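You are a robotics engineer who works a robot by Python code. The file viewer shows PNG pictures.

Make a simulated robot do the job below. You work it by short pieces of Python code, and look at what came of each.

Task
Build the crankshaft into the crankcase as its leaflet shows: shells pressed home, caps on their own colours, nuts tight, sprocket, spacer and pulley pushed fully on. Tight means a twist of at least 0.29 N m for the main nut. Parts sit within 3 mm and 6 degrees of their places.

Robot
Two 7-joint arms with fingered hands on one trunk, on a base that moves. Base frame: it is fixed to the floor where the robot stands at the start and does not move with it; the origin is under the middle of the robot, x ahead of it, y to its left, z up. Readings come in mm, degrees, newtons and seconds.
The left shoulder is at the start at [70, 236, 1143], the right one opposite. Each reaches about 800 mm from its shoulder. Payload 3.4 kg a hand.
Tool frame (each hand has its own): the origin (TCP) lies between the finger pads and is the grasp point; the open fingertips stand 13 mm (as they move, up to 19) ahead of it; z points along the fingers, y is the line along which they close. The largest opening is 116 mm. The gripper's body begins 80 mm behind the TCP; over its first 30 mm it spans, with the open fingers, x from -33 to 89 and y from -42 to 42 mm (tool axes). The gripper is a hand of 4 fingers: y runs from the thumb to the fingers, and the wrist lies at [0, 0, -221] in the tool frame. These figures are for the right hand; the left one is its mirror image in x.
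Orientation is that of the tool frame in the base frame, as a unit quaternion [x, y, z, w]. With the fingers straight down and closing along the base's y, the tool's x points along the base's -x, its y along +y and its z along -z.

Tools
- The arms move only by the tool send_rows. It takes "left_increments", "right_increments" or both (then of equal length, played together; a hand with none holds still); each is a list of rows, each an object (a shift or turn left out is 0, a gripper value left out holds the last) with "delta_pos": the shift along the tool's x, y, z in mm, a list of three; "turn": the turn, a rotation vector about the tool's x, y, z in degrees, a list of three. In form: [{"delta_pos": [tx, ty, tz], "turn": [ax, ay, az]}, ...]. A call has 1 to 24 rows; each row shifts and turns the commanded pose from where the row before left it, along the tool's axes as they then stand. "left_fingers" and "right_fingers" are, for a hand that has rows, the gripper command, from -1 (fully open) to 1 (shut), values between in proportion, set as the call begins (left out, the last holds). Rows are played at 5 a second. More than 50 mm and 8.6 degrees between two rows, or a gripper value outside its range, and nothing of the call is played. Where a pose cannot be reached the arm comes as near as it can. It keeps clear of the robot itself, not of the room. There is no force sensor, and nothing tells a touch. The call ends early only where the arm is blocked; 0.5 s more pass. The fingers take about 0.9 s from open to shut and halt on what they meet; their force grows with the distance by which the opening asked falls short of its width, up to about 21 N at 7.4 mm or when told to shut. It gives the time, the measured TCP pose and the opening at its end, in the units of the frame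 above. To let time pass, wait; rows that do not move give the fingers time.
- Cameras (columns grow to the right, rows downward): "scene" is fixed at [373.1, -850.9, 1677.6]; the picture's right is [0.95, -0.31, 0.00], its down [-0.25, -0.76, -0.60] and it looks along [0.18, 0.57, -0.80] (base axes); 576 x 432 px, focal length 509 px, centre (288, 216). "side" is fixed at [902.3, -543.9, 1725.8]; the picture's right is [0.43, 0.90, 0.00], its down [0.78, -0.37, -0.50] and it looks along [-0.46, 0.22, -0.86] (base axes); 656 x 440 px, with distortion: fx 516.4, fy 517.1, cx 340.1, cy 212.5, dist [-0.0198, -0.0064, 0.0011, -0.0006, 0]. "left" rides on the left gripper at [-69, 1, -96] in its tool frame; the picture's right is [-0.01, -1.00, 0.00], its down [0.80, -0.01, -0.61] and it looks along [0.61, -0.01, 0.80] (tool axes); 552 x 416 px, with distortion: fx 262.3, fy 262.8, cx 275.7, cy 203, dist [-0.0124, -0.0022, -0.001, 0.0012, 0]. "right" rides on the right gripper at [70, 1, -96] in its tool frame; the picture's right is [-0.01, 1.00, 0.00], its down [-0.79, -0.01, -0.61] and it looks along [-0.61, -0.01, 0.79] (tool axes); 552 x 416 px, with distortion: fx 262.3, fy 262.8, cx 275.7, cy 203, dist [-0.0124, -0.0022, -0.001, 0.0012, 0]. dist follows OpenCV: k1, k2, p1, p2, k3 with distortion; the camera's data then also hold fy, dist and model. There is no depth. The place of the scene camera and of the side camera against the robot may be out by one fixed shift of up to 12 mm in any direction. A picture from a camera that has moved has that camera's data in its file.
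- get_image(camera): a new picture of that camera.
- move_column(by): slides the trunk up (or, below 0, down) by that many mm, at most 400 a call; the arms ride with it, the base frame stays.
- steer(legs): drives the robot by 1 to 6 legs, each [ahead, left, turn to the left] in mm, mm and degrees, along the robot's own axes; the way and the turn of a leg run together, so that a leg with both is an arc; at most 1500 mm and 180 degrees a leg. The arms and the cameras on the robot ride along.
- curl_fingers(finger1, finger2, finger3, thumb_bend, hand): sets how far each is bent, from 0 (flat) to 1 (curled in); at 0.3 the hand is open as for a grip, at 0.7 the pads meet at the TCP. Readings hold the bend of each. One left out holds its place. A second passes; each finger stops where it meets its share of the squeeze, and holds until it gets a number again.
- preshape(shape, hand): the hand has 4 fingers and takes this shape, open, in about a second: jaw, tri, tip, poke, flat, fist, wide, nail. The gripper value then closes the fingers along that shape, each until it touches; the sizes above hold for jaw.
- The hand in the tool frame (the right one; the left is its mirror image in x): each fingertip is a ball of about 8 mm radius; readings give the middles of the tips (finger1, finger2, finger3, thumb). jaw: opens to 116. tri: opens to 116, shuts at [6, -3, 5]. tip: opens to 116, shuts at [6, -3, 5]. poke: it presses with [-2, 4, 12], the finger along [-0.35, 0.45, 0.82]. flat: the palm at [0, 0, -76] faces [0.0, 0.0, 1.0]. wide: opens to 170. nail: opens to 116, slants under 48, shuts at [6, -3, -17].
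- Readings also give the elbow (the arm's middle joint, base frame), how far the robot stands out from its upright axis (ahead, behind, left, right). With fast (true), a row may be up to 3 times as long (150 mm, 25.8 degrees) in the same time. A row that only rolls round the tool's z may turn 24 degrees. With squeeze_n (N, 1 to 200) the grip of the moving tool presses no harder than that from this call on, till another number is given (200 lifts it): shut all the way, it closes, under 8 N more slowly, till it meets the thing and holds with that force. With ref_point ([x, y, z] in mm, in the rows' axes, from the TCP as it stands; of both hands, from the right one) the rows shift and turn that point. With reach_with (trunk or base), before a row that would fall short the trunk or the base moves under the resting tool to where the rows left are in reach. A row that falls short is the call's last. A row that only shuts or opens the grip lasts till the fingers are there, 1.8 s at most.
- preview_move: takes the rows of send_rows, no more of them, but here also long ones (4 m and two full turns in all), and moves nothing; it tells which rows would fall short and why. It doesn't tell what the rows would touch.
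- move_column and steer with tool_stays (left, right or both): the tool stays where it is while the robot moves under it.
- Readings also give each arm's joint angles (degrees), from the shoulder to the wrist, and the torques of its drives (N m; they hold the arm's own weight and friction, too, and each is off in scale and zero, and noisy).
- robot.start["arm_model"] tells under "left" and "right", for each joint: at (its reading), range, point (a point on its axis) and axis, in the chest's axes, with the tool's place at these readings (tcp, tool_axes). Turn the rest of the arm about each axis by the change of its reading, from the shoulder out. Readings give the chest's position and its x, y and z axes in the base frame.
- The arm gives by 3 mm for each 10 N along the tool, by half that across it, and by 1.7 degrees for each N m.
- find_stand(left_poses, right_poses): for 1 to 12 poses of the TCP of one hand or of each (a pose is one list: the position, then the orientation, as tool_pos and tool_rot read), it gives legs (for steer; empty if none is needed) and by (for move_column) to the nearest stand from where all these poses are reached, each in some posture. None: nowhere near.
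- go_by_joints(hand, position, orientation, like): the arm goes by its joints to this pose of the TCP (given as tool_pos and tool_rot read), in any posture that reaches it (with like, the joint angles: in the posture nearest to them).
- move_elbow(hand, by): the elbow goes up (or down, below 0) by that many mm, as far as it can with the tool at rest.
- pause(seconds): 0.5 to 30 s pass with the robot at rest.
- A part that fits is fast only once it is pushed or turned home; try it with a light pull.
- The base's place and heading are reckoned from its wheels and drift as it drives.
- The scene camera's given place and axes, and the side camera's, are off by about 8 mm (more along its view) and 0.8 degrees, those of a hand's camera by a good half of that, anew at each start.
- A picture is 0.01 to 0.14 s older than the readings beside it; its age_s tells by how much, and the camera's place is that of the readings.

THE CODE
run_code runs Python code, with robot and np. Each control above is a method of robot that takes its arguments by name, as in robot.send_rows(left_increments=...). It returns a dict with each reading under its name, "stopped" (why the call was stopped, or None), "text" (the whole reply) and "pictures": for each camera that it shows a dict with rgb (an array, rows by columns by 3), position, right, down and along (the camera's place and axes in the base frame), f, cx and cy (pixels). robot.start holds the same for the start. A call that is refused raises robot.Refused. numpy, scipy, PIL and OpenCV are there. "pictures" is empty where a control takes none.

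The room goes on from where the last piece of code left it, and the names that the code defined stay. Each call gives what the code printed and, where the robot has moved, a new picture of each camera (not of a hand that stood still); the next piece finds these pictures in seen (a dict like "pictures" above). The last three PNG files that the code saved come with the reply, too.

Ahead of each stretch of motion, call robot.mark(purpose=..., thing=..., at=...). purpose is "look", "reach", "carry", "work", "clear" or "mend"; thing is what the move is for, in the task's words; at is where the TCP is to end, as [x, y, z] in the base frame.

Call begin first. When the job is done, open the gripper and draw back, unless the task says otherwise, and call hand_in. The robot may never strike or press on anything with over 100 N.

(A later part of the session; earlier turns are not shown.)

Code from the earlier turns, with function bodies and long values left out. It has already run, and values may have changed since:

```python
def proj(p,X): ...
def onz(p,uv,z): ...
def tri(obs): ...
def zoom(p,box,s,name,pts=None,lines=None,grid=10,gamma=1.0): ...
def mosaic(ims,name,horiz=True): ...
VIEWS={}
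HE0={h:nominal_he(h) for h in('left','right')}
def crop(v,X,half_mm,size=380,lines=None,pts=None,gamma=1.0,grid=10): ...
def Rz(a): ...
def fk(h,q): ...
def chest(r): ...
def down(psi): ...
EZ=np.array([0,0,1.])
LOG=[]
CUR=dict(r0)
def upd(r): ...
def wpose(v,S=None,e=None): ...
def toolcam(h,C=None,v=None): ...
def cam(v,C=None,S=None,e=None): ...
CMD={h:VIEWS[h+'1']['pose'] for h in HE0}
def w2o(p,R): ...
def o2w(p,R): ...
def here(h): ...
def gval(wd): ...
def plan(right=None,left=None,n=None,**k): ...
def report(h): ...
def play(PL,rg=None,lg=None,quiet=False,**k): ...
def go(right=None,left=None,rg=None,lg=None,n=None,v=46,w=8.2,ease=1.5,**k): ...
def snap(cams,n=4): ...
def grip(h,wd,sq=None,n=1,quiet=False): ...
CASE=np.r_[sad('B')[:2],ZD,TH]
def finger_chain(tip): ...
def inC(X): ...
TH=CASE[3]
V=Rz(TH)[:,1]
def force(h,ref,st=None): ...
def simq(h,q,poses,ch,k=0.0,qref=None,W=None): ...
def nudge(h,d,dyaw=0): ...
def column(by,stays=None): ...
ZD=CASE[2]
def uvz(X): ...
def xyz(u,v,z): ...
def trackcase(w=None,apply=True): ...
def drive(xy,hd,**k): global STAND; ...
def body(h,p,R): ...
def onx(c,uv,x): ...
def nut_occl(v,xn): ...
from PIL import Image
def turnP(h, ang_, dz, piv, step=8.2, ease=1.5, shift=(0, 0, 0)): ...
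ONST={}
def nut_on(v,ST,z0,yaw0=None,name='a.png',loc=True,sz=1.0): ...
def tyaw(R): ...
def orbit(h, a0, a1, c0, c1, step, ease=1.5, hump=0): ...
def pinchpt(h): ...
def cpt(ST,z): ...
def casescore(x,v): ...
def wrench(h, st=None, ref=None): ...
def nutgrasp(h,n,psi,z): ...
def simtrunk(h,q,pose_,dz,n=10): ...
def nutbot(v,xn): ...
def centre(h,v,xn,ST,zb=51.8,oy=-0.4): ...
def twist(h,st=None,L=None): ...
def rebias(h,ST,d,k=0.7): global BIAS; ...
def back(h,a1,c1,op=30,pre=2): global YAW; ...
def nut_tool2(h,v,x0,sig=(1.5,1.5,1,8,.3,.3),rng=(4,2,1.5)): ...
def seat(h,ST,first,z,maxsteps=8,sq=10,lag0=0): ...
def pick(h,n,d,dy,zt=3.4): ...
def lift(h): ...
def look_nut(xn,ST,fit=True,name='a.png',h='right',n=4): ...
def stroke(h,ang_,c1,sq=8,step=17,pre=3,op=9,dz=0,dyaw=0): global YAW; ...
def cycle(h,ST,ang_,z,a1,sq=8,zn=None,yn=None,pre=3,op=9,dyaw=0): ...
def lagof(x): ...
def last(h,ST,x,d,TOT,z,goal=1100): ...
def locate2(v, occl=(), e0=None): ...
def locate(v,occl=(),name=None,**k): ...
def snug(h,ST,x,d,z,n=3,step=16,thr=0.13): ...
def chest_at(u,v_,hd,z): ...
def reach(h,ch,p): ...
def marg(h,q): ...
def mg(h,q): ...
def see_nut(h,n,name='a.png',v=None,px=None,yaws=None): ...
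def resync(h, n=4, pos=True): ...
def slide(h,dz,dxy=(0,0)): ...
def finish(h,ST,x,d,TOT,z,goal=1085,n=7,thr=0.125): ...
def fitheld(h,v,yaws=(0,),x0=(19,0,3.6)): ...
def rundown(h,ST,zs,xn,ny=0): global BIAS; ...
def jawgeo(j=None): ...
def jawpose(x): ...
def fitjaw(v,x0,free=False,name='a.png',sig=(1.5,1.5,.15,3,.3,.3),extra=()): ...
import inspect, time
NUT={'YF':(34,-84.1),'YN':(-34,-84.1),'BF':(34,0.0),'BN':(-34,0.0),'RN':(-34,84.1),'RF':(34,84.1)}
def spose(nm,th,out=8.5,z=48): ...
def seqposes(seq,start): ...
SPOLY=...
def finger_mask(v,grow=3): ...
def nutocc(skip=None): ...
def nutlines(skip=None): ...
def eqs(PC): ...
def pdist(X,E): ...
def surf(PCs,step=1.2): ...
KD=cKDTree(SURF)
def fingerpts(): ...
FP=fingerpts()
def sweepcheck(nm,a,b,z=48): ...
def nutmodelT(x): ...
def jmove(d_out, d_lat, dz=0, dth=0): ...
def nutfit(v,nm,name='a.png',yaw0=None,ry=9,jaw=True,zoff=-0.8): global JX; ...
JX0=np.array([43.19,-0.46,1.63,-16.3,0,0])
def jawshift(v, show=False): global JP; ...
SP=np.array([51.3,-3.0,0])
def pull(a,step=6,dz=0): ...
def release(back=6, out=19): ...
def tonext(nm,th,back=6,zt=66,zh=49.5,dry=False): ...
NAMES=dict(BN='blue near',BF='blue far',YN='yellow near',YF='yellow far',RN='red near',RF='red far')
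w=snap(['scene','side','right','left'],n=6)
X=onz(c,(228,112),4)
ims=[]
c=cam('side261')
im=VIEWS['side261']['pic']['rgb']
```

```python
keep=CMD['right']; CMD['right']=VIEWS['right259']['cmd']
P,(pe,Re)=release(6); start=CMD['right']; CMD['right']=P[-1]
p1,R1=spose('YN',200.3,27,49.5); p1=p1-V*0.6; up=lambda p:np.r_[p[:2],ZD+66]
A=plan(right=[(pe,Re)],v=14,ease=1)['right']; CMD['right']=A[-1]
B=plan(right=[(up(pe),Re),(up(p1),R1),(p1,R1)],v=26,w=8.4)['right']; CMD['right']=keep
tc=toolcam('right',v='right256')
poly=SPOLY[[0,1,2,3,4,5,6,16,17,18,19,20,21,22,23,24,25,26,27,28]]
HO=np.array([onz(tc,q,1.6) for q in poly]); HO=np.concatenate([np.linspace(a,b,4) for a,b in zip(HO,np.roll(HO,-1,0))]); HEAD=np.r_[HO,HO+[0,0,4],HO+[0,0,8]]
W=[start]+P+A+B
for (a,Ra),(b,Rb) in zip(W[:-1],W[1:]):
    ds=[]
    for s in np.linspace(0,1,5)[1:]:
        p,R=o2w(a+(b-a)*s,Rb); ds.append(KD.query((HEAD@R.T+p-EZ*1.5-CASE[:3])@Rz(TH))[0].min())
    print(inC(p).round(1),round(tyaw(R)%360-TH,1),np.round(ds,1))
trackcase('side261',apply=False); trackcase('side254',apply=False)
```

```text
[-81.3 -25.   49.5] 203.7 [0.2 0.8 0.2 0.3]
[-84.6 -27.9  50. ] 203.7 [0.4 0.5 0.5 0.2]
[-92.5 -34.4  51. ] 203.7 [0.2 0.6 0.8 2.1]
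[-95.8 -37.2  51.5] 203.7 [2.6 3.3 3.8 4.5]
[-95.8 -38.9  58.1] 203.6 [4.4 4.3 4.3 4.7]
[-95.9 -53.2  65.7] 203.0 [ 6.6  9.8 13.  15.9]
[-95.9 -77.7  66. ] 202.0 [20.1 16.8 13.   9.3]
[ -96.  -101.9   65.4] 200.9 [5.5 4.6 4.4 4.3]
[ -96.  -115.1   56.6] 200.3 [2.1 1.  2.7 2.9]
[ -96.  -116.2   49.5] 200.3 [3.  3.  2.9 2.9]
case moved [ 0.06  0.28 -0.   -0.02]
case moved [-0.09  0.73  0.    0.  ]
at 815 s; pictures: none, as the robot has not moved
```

```python
print(type(LOG),len(LOG)); 
k=0; last=None
for e in LOG:
    r_=e if isinstance(e,dict) else None
    if r_ is None: continue
    for h in('left','right'):
        if r_.get(h+'_shape') not in (None,'jaw'):
            key=(h,r_[h+'_shape'],round(r_[h+'_grip_width']/2))
            if key!=last: print(r_['clock'],h,r_[h+'_shape'],r_[h+'_grip_width'],r_[h+'_fingertips'],r_[h+'_tool_pos'][2]); k+=1
            last=key
    if k>40: break
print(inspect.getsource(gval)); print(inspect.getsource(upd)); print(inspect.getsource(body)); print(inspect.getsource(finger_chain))
```

```text
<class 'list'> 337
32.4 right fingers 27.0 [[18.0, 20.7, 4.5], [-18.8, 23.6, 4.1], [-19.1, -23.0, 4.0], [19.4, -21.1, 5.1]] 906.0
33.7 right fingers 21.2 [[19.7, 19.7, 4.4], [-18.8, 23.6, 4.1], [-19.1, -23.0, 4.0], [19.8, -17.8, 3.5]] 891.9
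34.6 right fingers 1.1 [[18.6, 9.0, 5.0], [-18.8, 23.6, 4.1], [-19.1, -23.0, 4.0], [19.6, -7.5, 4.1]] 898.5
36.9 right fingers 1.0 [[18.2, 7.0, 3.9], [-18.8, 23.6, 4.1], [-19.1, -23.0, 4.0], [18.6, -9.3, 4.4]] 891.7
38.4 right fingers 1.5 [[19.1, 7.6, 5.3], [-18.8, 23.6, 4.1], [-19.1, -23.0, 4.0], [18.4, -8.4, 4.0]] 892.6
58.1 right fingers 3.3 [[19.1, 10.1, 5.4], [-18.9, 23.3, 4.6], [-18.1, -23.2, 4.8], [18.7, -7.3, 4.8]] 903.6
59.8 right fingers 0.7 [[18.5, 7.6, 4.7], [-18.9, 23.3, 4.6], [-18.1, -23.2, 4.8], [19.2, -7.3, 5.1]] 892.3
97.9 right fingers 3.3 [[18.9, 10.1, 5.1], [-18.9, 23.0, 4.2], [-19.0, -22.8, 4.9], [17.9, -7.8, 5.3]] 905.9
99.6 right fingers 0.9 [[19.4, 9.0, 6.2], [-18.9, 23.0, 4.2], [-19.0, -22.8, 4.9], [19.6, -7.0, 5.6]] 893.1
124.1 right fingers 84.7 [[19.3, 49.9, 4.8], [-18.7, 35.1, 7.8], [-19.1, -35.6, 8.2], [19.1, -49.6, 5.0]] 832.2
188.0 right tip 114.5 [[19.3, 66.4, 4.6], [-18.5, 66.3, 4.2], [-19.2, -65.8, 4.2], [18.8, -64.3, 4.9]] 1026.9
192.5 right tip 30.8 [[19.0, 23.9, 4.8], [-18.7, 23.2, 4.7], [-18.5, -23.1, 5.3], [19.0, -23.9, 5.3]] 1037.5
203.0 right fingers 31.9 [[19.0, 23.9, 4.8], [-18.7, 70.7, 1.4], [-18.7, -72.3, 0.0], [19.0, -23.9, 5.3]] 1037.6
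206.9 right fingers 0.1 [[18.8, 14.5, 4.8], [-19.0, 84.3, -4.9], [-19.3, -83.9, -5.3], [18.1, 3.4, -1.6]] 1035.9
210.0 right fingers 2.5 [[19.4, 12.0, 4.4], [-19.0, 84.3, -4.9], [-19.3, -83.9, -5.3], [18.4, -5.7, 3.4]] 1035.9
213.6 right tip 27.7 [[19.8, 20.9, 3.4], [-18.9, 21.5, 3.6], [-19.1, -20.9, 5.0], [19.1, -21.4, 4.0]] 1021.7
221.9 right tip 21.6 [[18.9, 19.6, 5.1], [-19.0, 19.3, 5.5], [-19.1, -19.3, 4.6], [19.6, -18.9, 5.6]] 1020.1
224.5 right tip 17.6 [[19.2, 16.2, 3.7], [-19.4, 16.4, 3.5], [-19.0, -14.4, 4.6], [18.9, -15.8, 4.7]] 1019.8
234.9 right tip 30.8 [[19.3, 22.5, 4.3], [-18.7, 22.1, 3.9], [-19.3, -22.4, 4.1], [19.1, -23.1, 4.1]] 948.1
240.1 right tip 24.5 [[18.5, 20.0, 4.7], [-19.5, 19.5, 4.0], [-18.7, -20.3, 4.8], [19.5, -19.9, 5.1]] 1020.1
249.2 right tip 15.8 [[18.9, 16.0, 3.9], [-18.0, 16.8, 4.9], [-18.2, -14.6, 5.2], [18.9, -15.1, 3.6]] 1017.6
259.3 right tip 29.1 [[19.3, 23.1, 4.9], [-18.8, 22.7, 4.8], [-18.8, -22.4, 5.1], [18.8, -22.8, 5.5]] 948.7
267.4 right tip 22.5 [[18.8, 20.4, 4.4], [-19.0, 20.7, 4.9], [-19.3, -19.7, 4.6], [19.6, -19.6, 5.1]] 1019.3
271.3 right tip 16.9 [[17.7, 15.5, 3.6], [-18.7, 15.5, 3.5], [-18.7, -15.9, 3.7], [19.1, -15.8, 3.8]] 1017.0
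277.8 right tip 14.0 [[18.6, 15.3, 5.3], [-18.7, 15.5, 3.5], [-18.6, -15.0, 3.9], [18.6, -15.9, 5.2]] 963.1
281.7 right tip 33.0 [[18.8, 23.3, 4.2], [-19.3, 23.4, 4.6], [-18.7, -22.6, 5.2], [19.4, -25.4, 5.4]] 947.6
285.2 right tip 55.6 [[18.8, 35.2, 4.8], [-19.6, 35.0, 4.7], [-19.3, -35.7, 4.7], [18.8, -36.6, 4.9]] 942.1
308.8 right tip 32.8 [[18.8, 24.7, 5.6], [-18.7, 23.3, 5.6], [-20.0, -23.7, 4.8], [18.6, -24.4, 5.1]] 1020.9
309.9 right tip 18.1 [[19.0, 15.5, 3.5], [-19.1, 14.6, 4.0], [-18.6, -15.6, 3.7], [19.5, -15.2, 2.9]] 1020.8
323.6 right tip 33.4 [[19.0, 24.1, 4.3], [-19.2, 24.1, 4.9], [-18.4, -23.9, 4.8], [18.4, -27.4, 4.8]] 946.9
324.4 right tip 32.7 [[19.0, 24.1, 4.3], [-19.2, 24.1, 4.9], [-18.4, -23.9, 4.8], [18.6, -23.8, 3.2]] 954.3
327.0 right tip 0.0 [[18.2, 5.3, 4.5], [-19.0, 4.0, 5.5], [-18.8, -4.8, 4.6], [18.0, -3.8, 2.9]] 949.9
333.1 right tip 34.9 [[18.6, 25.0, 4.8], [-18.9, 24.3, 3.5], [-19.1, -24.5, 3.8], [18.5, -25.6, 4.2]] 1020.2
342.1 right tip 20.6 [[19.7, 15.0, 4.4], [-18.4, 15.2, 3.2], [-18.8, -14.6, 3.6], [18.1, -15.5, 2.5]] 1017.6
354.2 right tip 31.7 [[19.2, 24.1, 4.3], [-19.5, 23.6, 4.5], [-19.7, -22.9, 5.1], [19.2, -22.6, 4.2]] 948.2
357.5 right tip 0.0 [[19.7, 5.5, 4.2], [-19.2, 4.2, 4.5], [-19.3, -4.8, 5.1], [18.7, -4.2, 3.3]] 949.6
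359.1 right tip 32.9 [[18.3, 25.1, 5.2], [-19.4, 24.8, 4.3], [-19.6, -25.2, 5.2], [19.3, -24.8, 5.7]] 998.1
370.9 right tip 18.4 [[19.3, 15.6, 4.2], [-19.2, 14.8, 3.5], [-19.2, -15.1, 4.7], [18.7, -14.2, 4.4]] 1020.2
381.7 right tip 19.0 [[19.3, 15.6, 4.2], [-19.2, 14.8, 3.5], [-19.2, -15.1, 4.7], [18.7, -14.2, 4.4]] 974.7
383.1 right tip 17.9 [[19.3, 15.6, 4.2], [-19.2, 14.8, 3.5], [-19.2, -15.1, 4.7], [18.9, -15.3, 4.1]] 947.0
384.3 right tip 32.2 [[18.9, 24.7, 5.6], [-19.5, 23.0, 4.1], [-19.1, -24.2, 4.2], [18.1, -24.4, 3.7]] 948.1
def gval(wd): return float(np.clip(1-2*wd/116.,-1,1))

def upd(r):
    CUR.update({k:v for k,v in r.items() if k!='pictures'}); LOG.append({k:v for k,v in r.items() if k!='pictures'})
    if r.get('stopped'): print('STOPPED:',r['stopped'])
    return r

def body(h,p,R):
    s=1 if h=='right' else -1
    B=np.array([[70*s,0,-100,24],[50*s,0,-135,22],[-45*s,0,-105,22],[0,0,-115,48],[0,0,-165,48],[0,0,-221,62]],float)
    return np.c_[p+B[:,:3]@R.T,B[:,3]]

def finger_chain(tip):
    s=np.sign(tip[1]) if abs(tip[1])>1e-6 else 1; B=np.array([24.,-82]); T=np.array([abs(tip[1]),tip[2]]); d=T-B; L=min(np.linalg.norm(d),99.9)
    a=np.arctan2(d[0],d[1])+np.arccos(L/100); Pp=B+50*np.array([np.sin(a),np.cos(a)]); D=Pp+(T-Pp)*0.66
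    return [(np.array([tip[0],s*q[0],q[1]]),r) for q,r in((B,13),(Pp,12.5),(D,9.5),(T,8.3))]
at 815 s; pictures: none, as the robot has not moved
```

```python
for d in (180,240,300):
  for zc in (560,620,680):
    ch0=chest_at(56-d,-252,9.3,1200); ch=chest_at(56-d,-252,9.3,zc); q=np.array(CUR['right_joint angles']); a,b,_=fk('right',q); p0=ch[0]+ch[1]@a; R0=ch[1]@b; y0=tyaw(R0)%360
    t=xyz(150,-655,130); P=[(p0+(t-p0)*s,down(y0+(7-y0)*s)) for s in np.linspace(0,1,25)]+[(t-EZ*s,down(7)) for s in (35,70,105,140)]
    Q=simq('right',q,P,ch); Jl=fk('right',Q[-1])[2]
    print(d,zc,'start',uvz(p0).round(),'end q',Q[-1].round().astype(int),'margin %.0f'%min(mg('right',x) for x in Q),'elbow',uvz(ch[0]+ch[1]@Jl[3][0]).round(),'max elbow u',max(uvz(ch[0]+ch[1]@fk('right',x)[2][3][0])[0] for x in Q).round())
```

```text
180 560 start [ 183. -775.  309.] end q [  31   74  -93   94 -122   34  130] margin 22 elbow [  13. -737.  471.] max elbow u 13.0
180 620 start [ 183. -775.  369.] end q [  28   62  -94   78 -118   28  126] margin 27 elbow [  29. -711.  486.] max elbow u 29.0
180 680 start [ 183. -775.  429.] end q [  23   48  -92   56 -106   23  111] margin 29 elbow [  37. -667.  494.] max elbow u 37.0
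240 560 start [ 123. -775.  309.] end q [  31   67  -83   84 -113   41  119] margin 29 elbow [ -30. -722.  449.] max elbow u -30.0
240 620 start [ 123. -775.  369.] end q [  28   56  -84   67 -109   35  112] margin 30 elbow [ -15. -691.  465.] max elbow u -15.0
240 680 start [ 123. -775.  429.] end q [ 25  39 -80  40 -97  31  92] margin 15 elbow [  -3. -632.  474.] max elbow u -3.0
300 560 start [  63. -775.  309.] end q [  33   58  -76   71 -109   47  109] margin 32 elbow [ -65. -698.  424.] max elbow u -65.0
300 620 start [  63. -775.  369.] end q [  31   46  -77   51 -104   42   99] margin 26 elbow [ -48. -656.  443.] max elbow u -48.0
300 680 start [  63. -775.  429.] end q [ 77 -23 -24   2 -47  49 -48] margin -23 elbow [  74. -358.  649.] max elbow u 74.0
at 815 s; pictures: none, as the robot has not moved
```

```python
robot.mark(purpose='mend',thing='pick up the dropped spanner from the floor',at=[235,-630,10])
x,y,h=CUR['robot x, y, heading']; S5=(x,y,h)
drive(np.array([x,y])-220*Rz(h)[:2,0],h)
for hh in HE0: report(hh); print(uvz(here(hh)[0]))
w=snap(['side','right','left','scene']); print(w)
c=cam(w[1]); X=xyz(52,-654,4); crop(w[1],xyz(110,-654,4),170,700); Image.fromarray(crop(w[1],xyz(110,-654,4),170,800)).save('a.png')
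```

```text
base [-133.0, -279.9, 10.4] t 816.8
left t 816.8 w [171.87  69.55 928.4 ] meas-cmd [ 7.85 -0.54 -1.6 ] [-0.01  0.11 -0.05] grip 69.9 
   q [33.8, 79.4, -41.9, 131.9, -101.7, 90.0, 137.8] tq [3.63, 7.95, 4.75, 1.66, 0.08, 0.05, -0.02] chest z 1200.6
[171.69  48.48 930.  ]
right t 816.8 w [ 253.68 -755.16  946.6 ] meas-cmd [ 7.26  2.3  -2.22] [ 0.31  0.19 -0.33] grip 7.4 
   q [49.7, 115.4, -68.3, 111.4, -79.8, 69.9, -107.0] tq [2.97, 8.23, 5.65, -0.95, 0.06, 0.08, 0.03] chest z 1200.6
[ 146.79 -782.79  948.82]
views ['side262', 'right262', 'left262', 'scene262']
['side262', 'right262', 'left262', 'scene262']
at 817 s; pictures: scene, right, left, side, a.png
```

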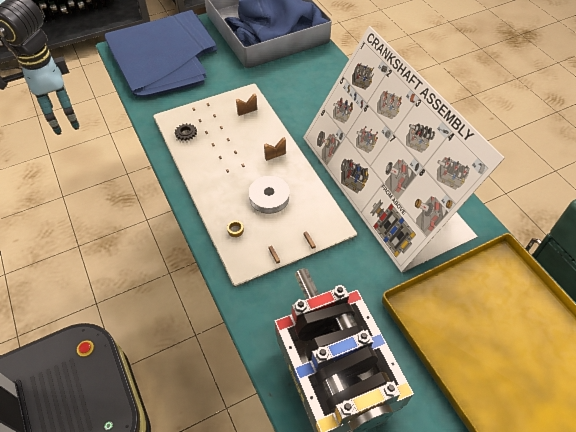

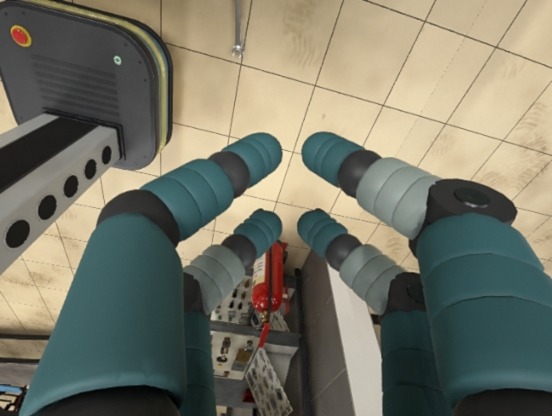

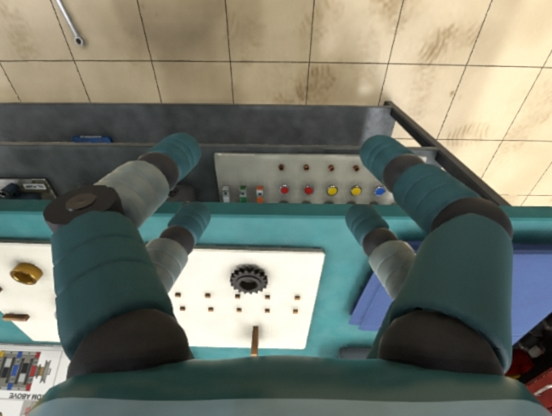

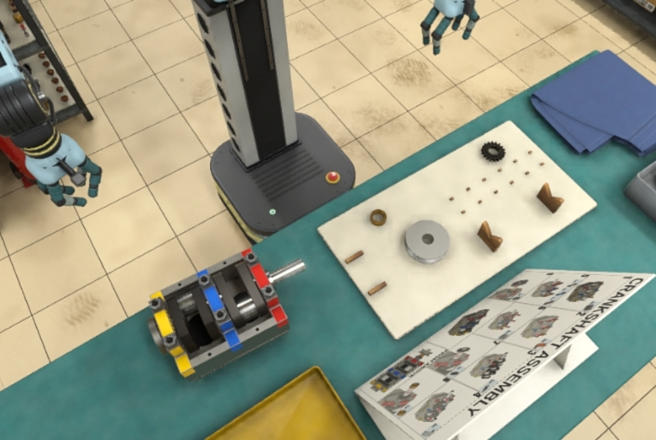

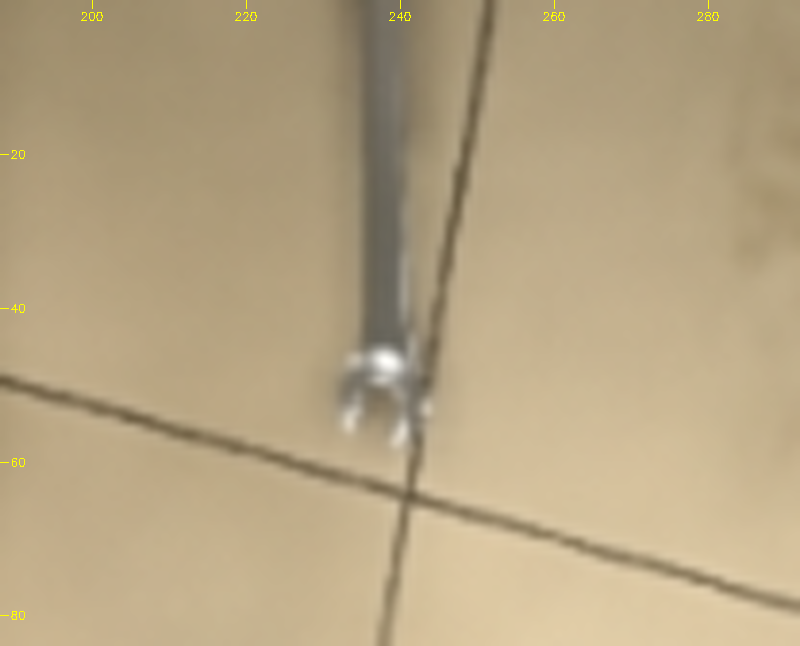

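```python
for hh,d in (('left',[6.8,0.8,0]),('right',[6.5,1.3,0])): CMD[hh]=(CMD[hh][0]+d,CMD[hh][1])
H=onz(cam('right262'),(238.3,51),6); T=onz(cam('left262'),(80,41.5),6); T2=onz(cam('left262'),(58,0),6); H2=onz(cam('right262'),(237.5,0),6)
print('head',uvz(H),uvz(H2),'tail',uvz(T),uvz(T2),'len',np.linalg.norm(T-H),'dir',np.degrees(np.arctan2(*(T-H)[1::-1])))
print('shelf front',uvz(onz(cam('left262'),(250,104),0)),uvz(onz(cam('left262'),(250,104),150)))
column(-400); column(-205)
for hh in HE0: report(hh)
w=snap(['right','left']); print(w)
```

```text
head [  55.11 -657.62    6.  ] [ 191.45 -627.81    6.  ] tail [ 230.2  -616.91    6.  ] [ 118.06 -642.69    6.  ] len 179.76322122929884 dir 20.488428436828265
shelf front [418.6  -46.83   0.  ] [373.47 -33.62 150.  ]
left t 825.6 w [169.36  69.08 323.2 ] meas-cmd [-1.45 -1.84 -1.8 ] [-0.1  -0.12 -0.28] grip 69.9 
   q [33.1, 79.2, -41.4, 131.9, -102.0, 90.0, 137.7] tq [4.12, 7.4, 4.55, 1.54, -0.15, 0.03, -0.02] chest z 597.2
right t 825.6 w [ 250.29 -754.22  343.6 ] meas-cmd [-2.64  1.9  -0.22] [ 0.25 -0.06 -0.33] grip 7.4 
   q [50.2, 115.2, -68.7, 111.3, -80.0, 69.9, -106.9] tq [2.38, 7.36, 5.3, -1.01, -0.01, -0.08, 0.0] chest z 597.2
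views ['right263', 'left263']
['right263', 'left263']
at 826 s; pictures: scene, right, left, side
```

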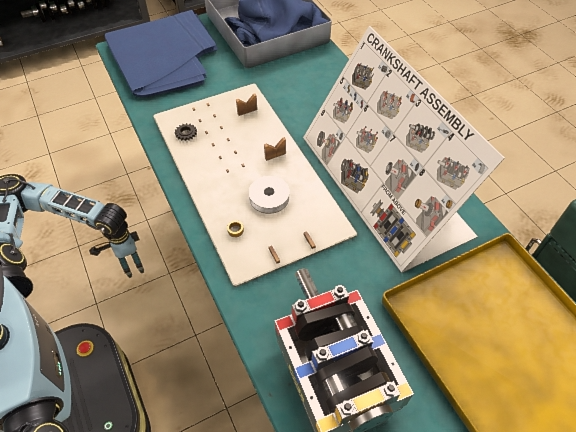

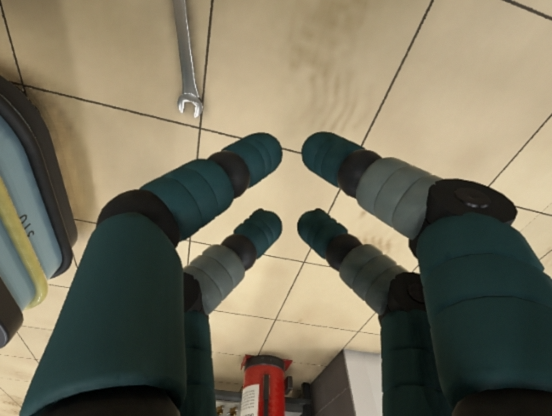

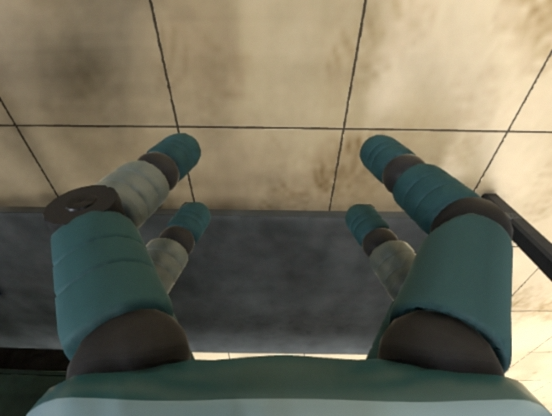

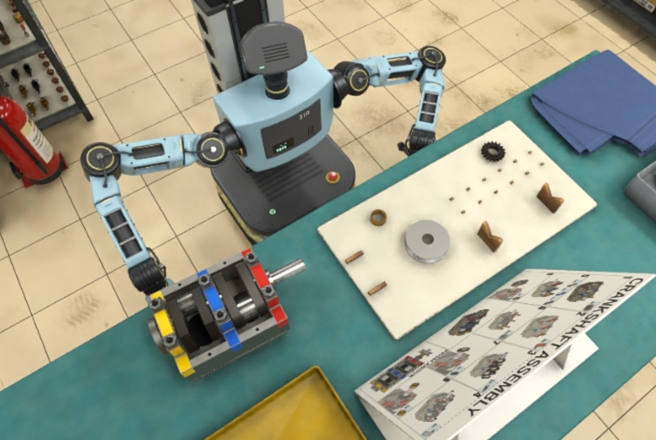

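```python
c=cam('right263'); H=onz(c,(190,103.5),6); H2=onz(c,(180,0),6); dr=np.degrees(np.arctan2(*(H2-H)[1::-1])); print(uvz(H),uvz(H2),dr)
G=H+81*Rz(dr)[:,0]; G[2]=0
upd(robot.preshape(shape='nail',hand='right')); print(CUR['right_fingertips'])
p0,R0=here('right'); y0=tyaw(R0)%360; t=G+EZ*95-25*Rz(dr)[:,0]
wps=[(p0+(t-p0)*s,down(y0+(dr-y0)*s)) for s in (1/3,2/3,1)]
PL=plan(right=wps,v=40,w=8.4); Q=simq('right',CUR['right_joint angles'],PL['right'],chest(CUR)); print(len(Q),Q[-1].round(),min(mg('right',q) for q in Q))
play(PL,rg=30)
print(CUR['right_fingertips'],CUR['right_bend'])
w=snap(['right']); 
```

```text
[  54.26 -657.45    6.  ] [ 182.44 -632.8     6.  ] 18.287008580932753
[[18.4, 63.5, 4.1], [-19.7, 64.1, 4.5], [-19.2, -63.6, 5.3], [19.1, -64.4, 5.2]]
24 [  34.   85.  -91.  111. -123.   41.  122.] 26.460737151581725
right t 832.1 w [ 189.52 -625.93   94.2 ] meas-cmd [-2.16  1.46 -0.8 ] [ 0.28  0.4  -0.49] grip 29.6 
   q [30.2, 85.4, -86.7, 111.8, -123.4, 41.7, 123.1] tq [4.14, 8.97, 3.28, 2.07, 0.04, 0.02, -0.02] chest z 594.8
[[18.9, 22.9, -17.5], [-18.4, 23.5, -16.7], [-18.8, -23.4, -15.9], [19.1, -22.2, -16.9]] [0.64, 0.64, 0.63, 0.48]
views ['right264']
at 832 s; pictures: scene, right, side
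```

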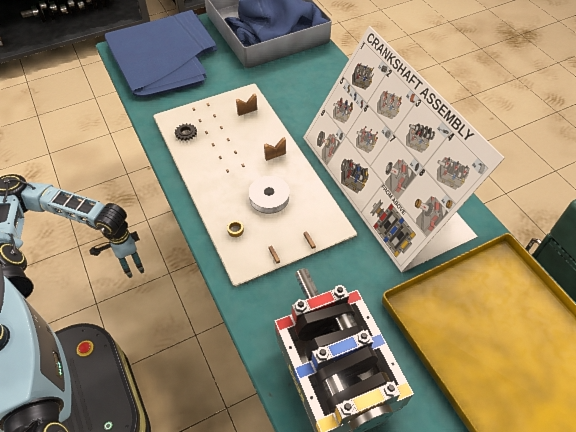

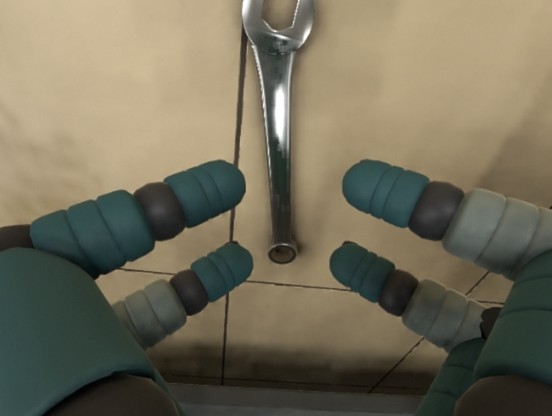

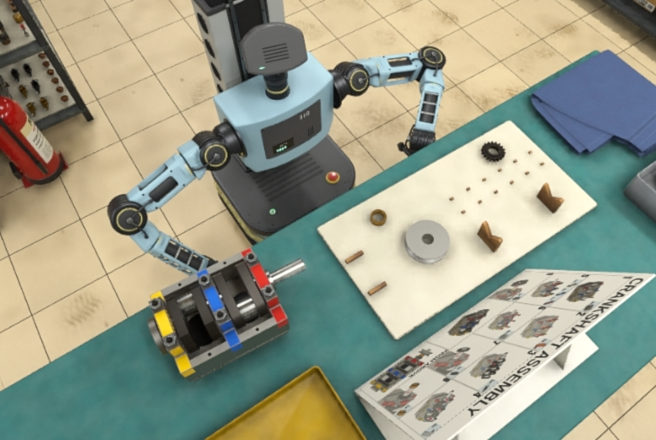

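```python
c=cam('right264')
mosaic([zoom(c,(230,0,330,130),6,None,gamma=.8,grid=10),zoom(c,(225,150,375,280),6,None,gamma=.8,grid=10)],'a.png')
zoom(cam('right263'),(160,60,220,140),10,'b.png',grid=10)
```

```text
at 832 s; pictures: a.png, b.png
```

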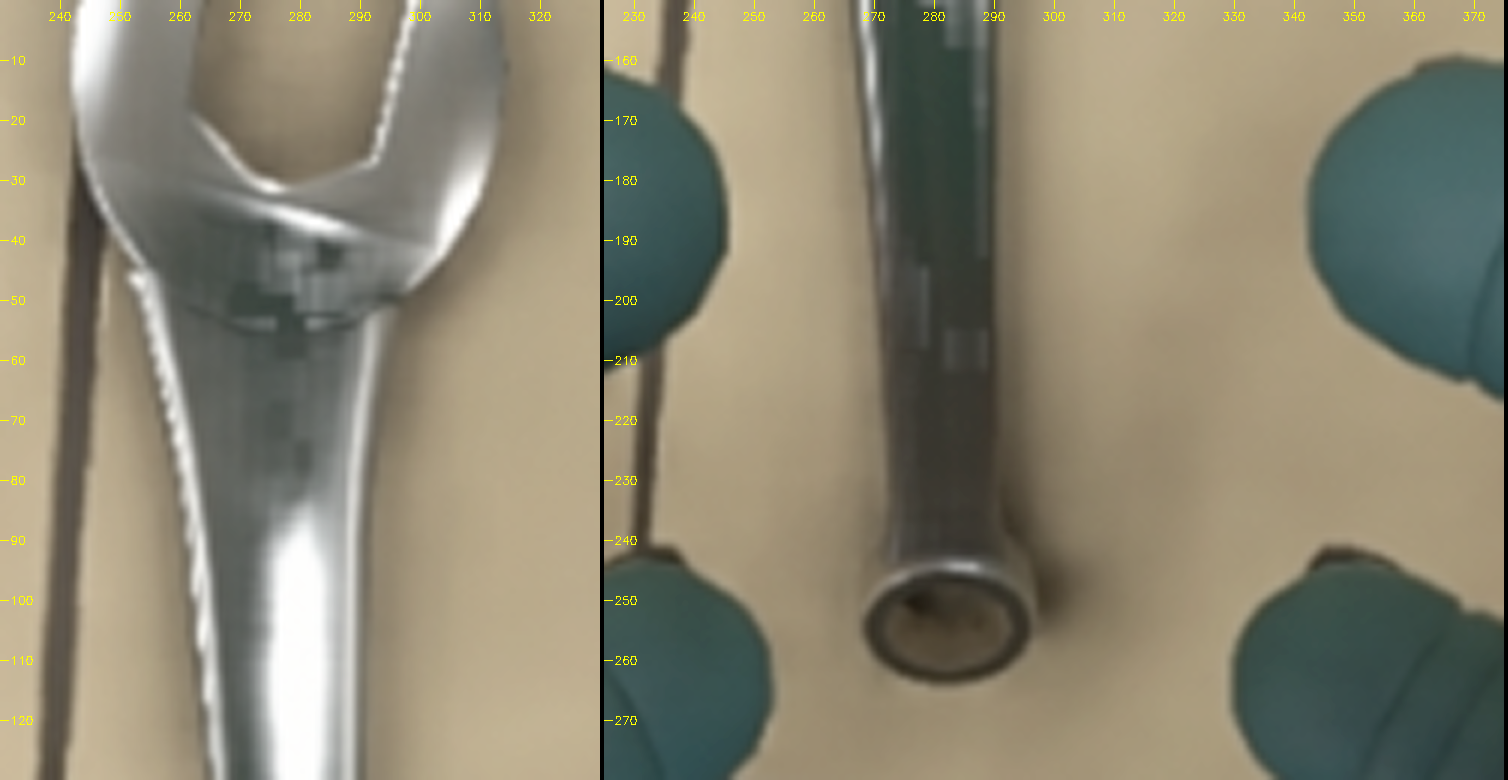

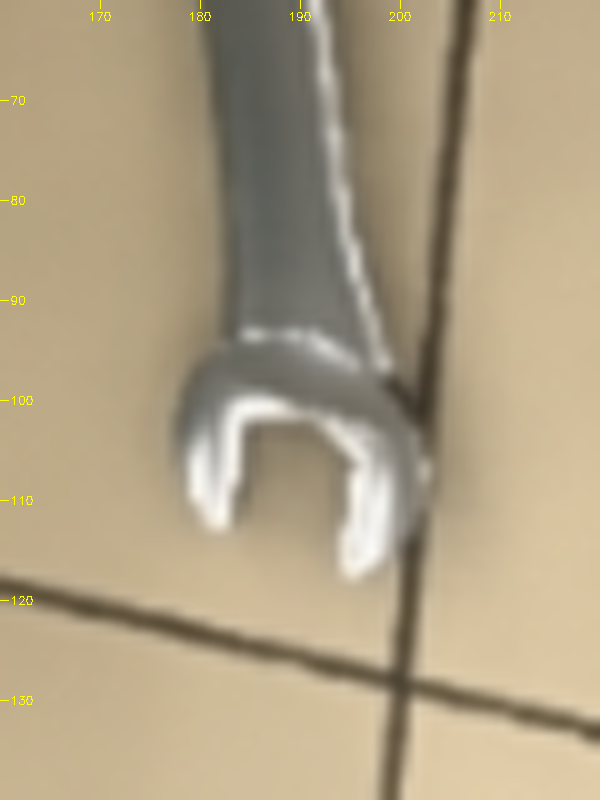

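```python
c=cam('right264'); tp,tR=wpose('right264'); T_=lambda X:(tR.T@(X-tp)).round(1)
a,b=onz(c,(261.3,19),8),onz(c,(293.2,27.3),8); print('throat',T_(a),T_(b),np.linalg.norm(a-b))
a,b=onz(c,(242,12),6),onz(c,(314,12),6); print('head',T_(a),T_(b),np.linalg.norm(a-b))
for z in (8,12,16): a,b=onz(c,(268.6,254.5),z),onz(c,(296.2,254.5),z); print('ring',z,T_((a+b)/2),np.linalg.norm(a-b))
g=c['rgb'].astype(float)
for row,l,r_ in [(60,255.5,293.2),(80,261.5,290.6),(100,264.5,290),(120,266,290),(160,267.5,290.3),(200,270.5,290.3),(230,272,290.3)]:
    a,b=onz(c,(l,row),5),onz(c,(r_,row),5); print(row,T_((a+b)/2),round(np.linalg.norm(a-b),1))
print(tri([(cam('right263'),(183.8,101.8)),(c,(293.2,27.3))]) if True else '')
tc=toolcam('right',v='right256')
for z in (0,2,4): a,b=onz(tc,(271.3,346.5),z),onz(tc,(308.3,346.5),z); print('ring in old grip',z,((a+b)/2).round(1),np.linalg.norm(a-b))
```

```text
throat [ 57.5 -13.5  86.9] [53.5  3.7 87. ] 17.686808215635793
head [ 60.7 -23.9  88.9] [60.2 14.8 89.1] 38.631310033287704
ring 8 [-127.    -1.2   86.1] 26.36635152879823
ring 12 [-122.5   -1.3   82.1] 25.750451791300705
ring 16 [-118.1   -1.4   78.1] 25.134552053803162
60 [37.3 -6.8 89.9] 22.3
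80 [26.4 -5.9 89.8] 17.9
100 [14.5 -5.2 89.8] 16.4
120 [ 1.5 -4.8 89.7] 16.1
160 [-28.3  -4.3  89.5] 16.8
200 [-64.8  -3.1  89.4] 16.3
230 [-98.1  -2.5  89.2] 16.4
(array([ 137.12, -636.66,    6.67]), [array([0.7, 0.5]), array([1.7, 1.4])])
ring in old grip 0 [-124.4    2.5    0. ] 25.51341469875081
ring in old grip 2 [-128.8    2.7    2. ] 26.119188953754193
ring in old grip 4 [-133.3    2.9    4. ] 26.724963208757575
at 832 s; pictures: none, as the robot has not moved
```

```python
p,R=here('right'); mp,mR=wpose('right264')
t=mp+mR@np.array([-20,-4.3,0]); R2=Rz(1.4)@R@(mR.T@mR)
t=t-(mp-p)*0.5; t[2]=-3.0
go(right=[(t+EZ*25,R2),(t,R2,14)],v=30,rg=27)
print(CUR['right_fingertips']); REFF=dict(CUR)
w=snap(['right']); c=cam(w[0]); zoom(c,(150,0,450,300),3.3,'a.png',gamma=.7,grid=20)
```

```text
right t 834.5 w [ 209.47 -622.19   -6.  ] meas-cmd [-1.46  2.18 -3.  ] [ 0.07  0.25 -0.27] grip 26.9 
   q [29.5, 66.1, -91.7, 86.1, -122.0, 33.6, 118.1] tq [5.93, 7.56, 2.77, 1.08, 0.08, -0.03, -0.01] chest z 596.8
[[20.0, 21.9, -18.0], [-19.0, 21.5, -16.5], [-18.8, -20.9, -17.1], [18.7, -22.1, -17.2]]
views ['right265']
at 835 s; pictures: scene, right, side, a.png
```

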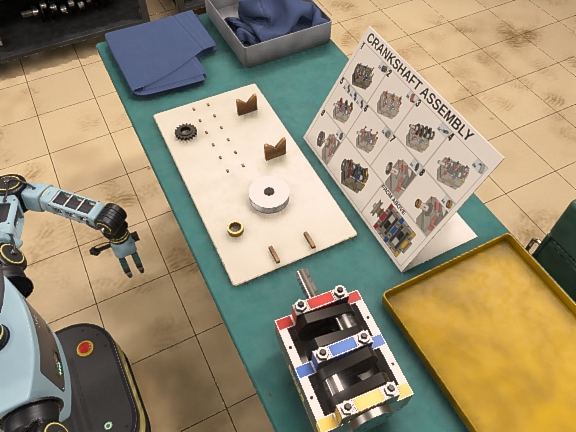

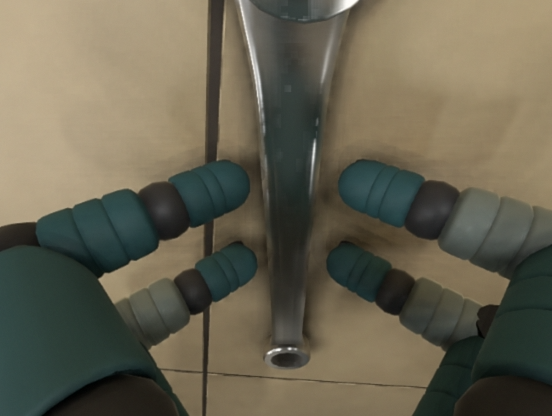

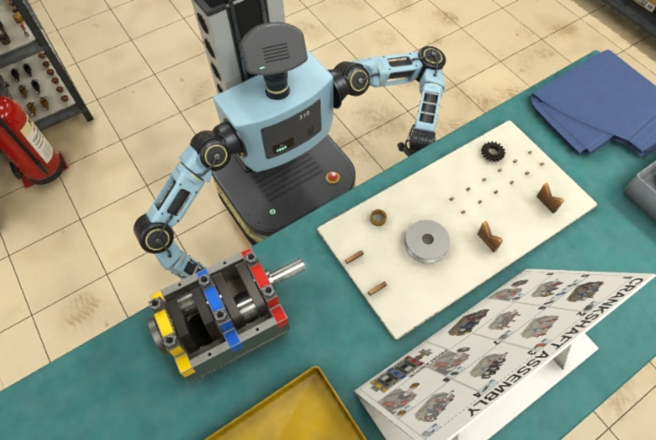

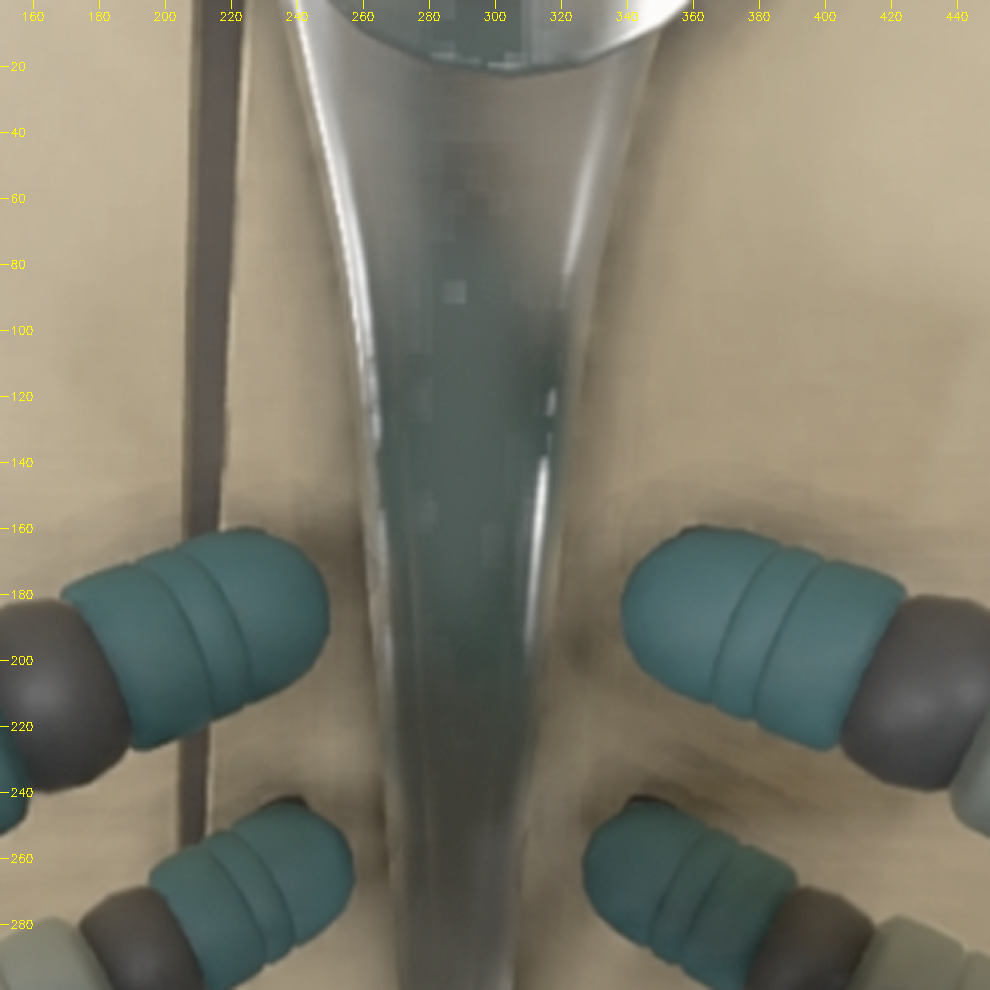

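```python
def darkline(v,rows,x0,x1):
    G=VIEWS[v]['pic']['rgb'].astype(float).mean(2); out=[]
    for r_ in rows:
        g=G[r_-1:r_+2,x0:x1].mean(0); bg=min(np.median(g[:3]),np.median(g[-3:])); w_=np.clip(bg-g-8,0,None); out.append((x0+0.5+(w_*np.arange(len(g))).sum()/w_.sum(),r_+.5))
    return np.array(out)
A=darkline('right265',[20,60,100,140],195,235); B=darkline('right264',[60,80,100,120,140],228,250); print(A,B)
for z in (-4,-2,0,2):
    a=np.array([uvz(onz(cam('right265'),q,z)) for q in A]); b=np.array([uvz(onz(cam('right264'),q,z)) for q in B]); pf=np.polyfit(b[:,0],b[:,1],1); print(z,(a[:,1]-np.polyval(pf,a[:,0])).round(2))
c=cam('right265'); tp,tR=wpose('right265')
for z in (2,4,6):
    print(z,[(T_((onz(c,(l,row),z)+onz(c,(r_,row),z))/2),round(np.linalg.norm(onz(c,(l,row),z)-onz(c,(r_,row),z)),1)) for row,l,r_ in [(120,260,324),(180,262,316),(270,269.5,307.5)]])
zoom(c,(240,310,340,390),9,'a.png',gamma=.7)
```

```text
[[216.39  20.5 ]
 [214.82  60.5 ]
 [212.84 100.5 ]
 [212.09 140.5 ]] [[243.33  60.5 ]
 [241.6   80.5 ]
 [240.41 100.5 ]
 [239.31 120.5 ]
 [237.57 140.5 ]]
-4 [-0.09 -0.09 -0.23 -0.01]
-2 [ 0.1   0.1  -0.04  0.17]
0 [0.29 0.29 0.15 0.36]
2 [0.48 0.48 0.35 0.55]
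2 [(array([36. , -0.6, -7.7]), np.float64(18.9)), (array([15.2, -1.1, -7.8]), np.float64(18.5)), (array([-32.4,  -0.4,  -7.9]), np.float64(17.2))]
4 [(array([36.7, -0.7, -9.7]), np.float64(18.4)), (array([16.5, -1.2, -9.8]), np.float64(18.0)), (array([-29.9,  -0.5,  -9.9]), np.float64(16.7))]
6 [(array([ 37.4,  -0.8, -11.7]), np.float64(17.9)), (array([ 17.7,  -1.3, -11.8]), np.float64(17.5)), (array([-27.4,  -0.6, -11.9]), np.float64(16.3))]
at 835 s; pictures: a.png
```

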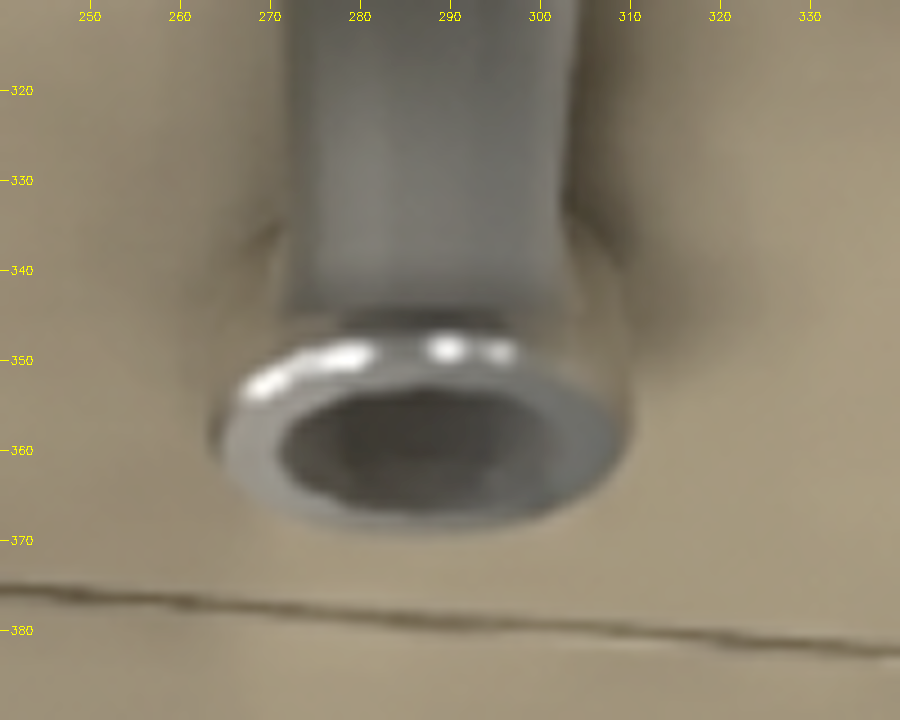

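```python
go(right=[nudge('right',(0,-0.7,6.5))],v=5)
force('right',REFF); print(CUR['right_fingertips'])
```

```text
right t 835.8 w [ 210.35 -623.4    -8.6 ] meas-cmd [-0.81  1.64  0.9 ] [ 0.09  0.13 -0.27] grip 27.7 
   q [29.3, 65.6, -91.7, 85.1, -121.6, 33.1, 117.5] tq [4.15, 8.37, 1.58, -0.56, -0.27, 0.08, 0.02] chest z 597.6
   push on the world F [-0.86 -2.68 -6.76] M [ 0.06 -0.61 -0.03]
[[18.9, 21.9, -17.5], [-18.9, 22.4, -17.9], [-19.0, -20.0, -17.2], [18.8, -21.6, -18.3]]
at 836 s; pictures: scene, side
```

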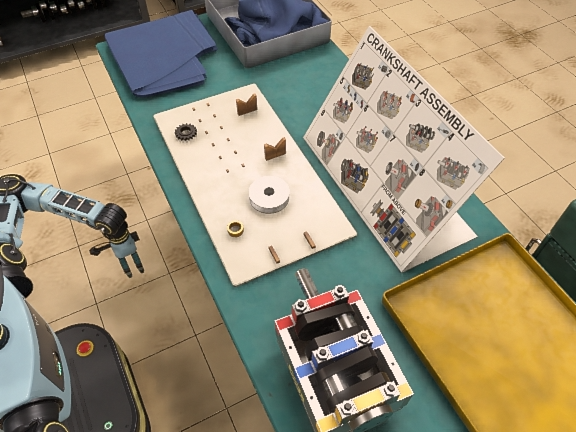

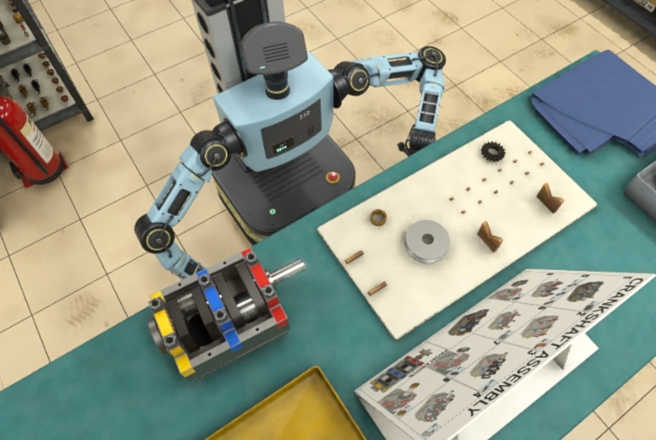

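```python
grip('right',0,sq=8)
force('right',REFF)
w=snap(['right']); c=cam(w[0]); zoom(c,(130,0,450,400),2.6,'a.png',gamma=.7,grid=20)
```

```text
right t 836.7 w [ 209.85 -623.49   -9.3 ] meas-cmd [-1.31  1.54  0.2 ] [ 0.18  0.27 -0.38] grip 12.9 
   q [29.4, 65.6, -91.7, 85.1, -121.4, 33.2, 117.3] tq [3.39, 6.59, 1.26, -0.01, -0.19, 0.02, 0.07] chest z 597.5
   tips [[18.8, 15.5, -16.8], [-18.9, 14.9, -16.6], [-19.0, -13.5, -17.5], [19.2, -13.6, -17.1]]
   push on the world F [ -0.78  -0.13 -10.65] M [-0.4  -0.57 -0.08]
views ['right266']
at 837 s; pictures: scene, right, side, a.png
```

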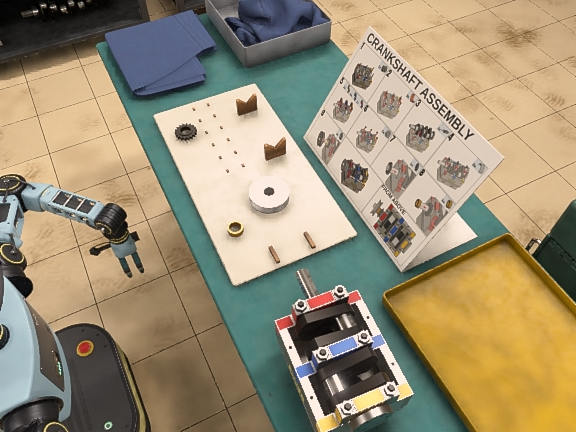

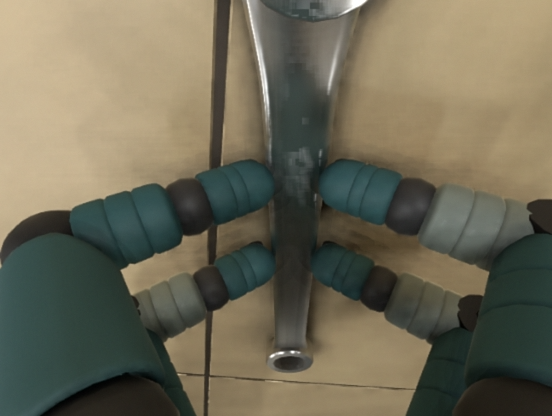

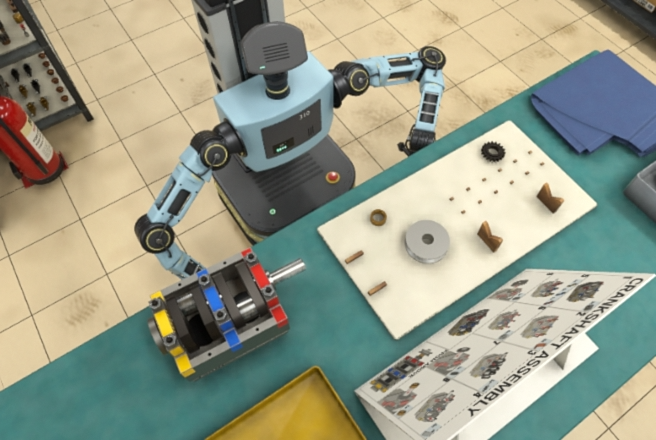

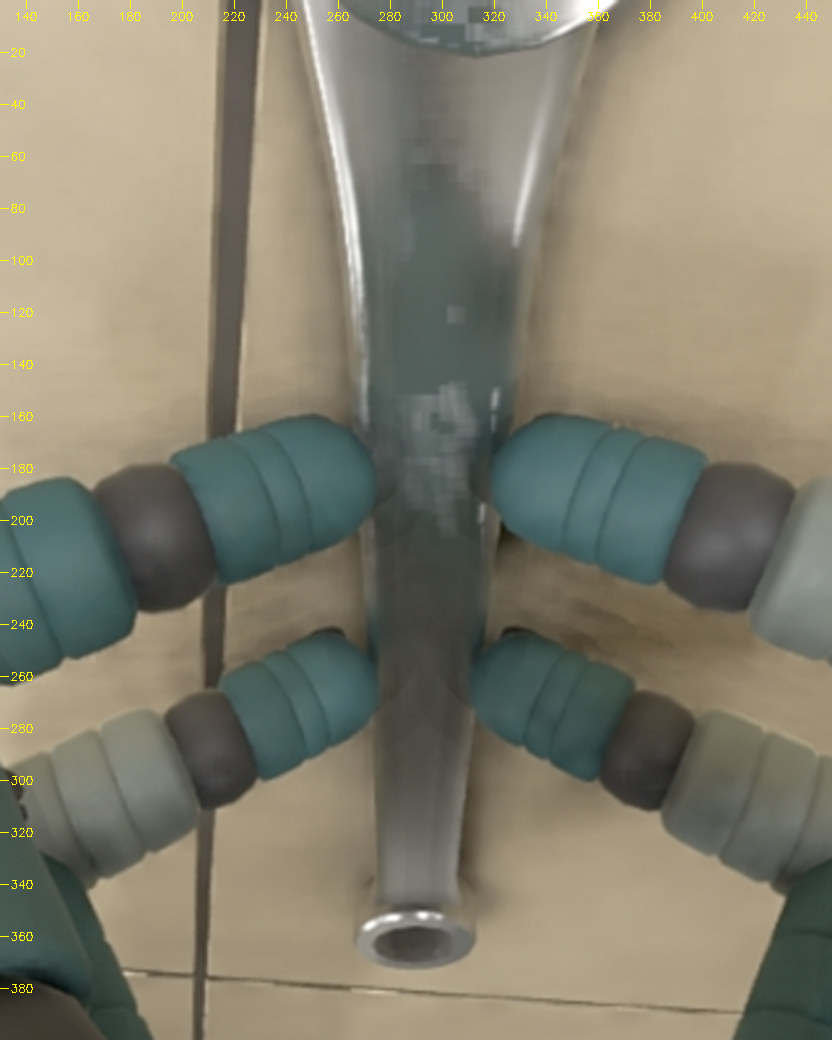

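```python
go(right=[nudge('right',(0,0,-26))],v=8)
print(CUR['right_fingertips'])
w=snap(['right']); mosaic([zoom(cam(v),(200,0,400,400),2.6,None,gamma=.7,grid=20) for v in ('right266',w[0])],'a.png')
```

```text
right t 838.4 w [ 209.76 -623.29   14.6 ] meas-cmd [-1.41  1.74 -1.9 ] [ 0.21  0.15 -0.27] grip 0.1 
   q [30.1, 69.9, -90.7, 91.4, -122.5, 35.7, 118.8] tq [5.55, 8.45, 2.87, 1.46, 0.08, 0.02, -0.02] chest z 597.5
[[19.6, 5.8, -17.7], [-18.9, 5.2, -17.7], [-18.9, -6.2, -18.1], [19.3, -5.3, -18.1]]
views ['right267']
at 838 s; pictures: scene, right, side, a.png
```

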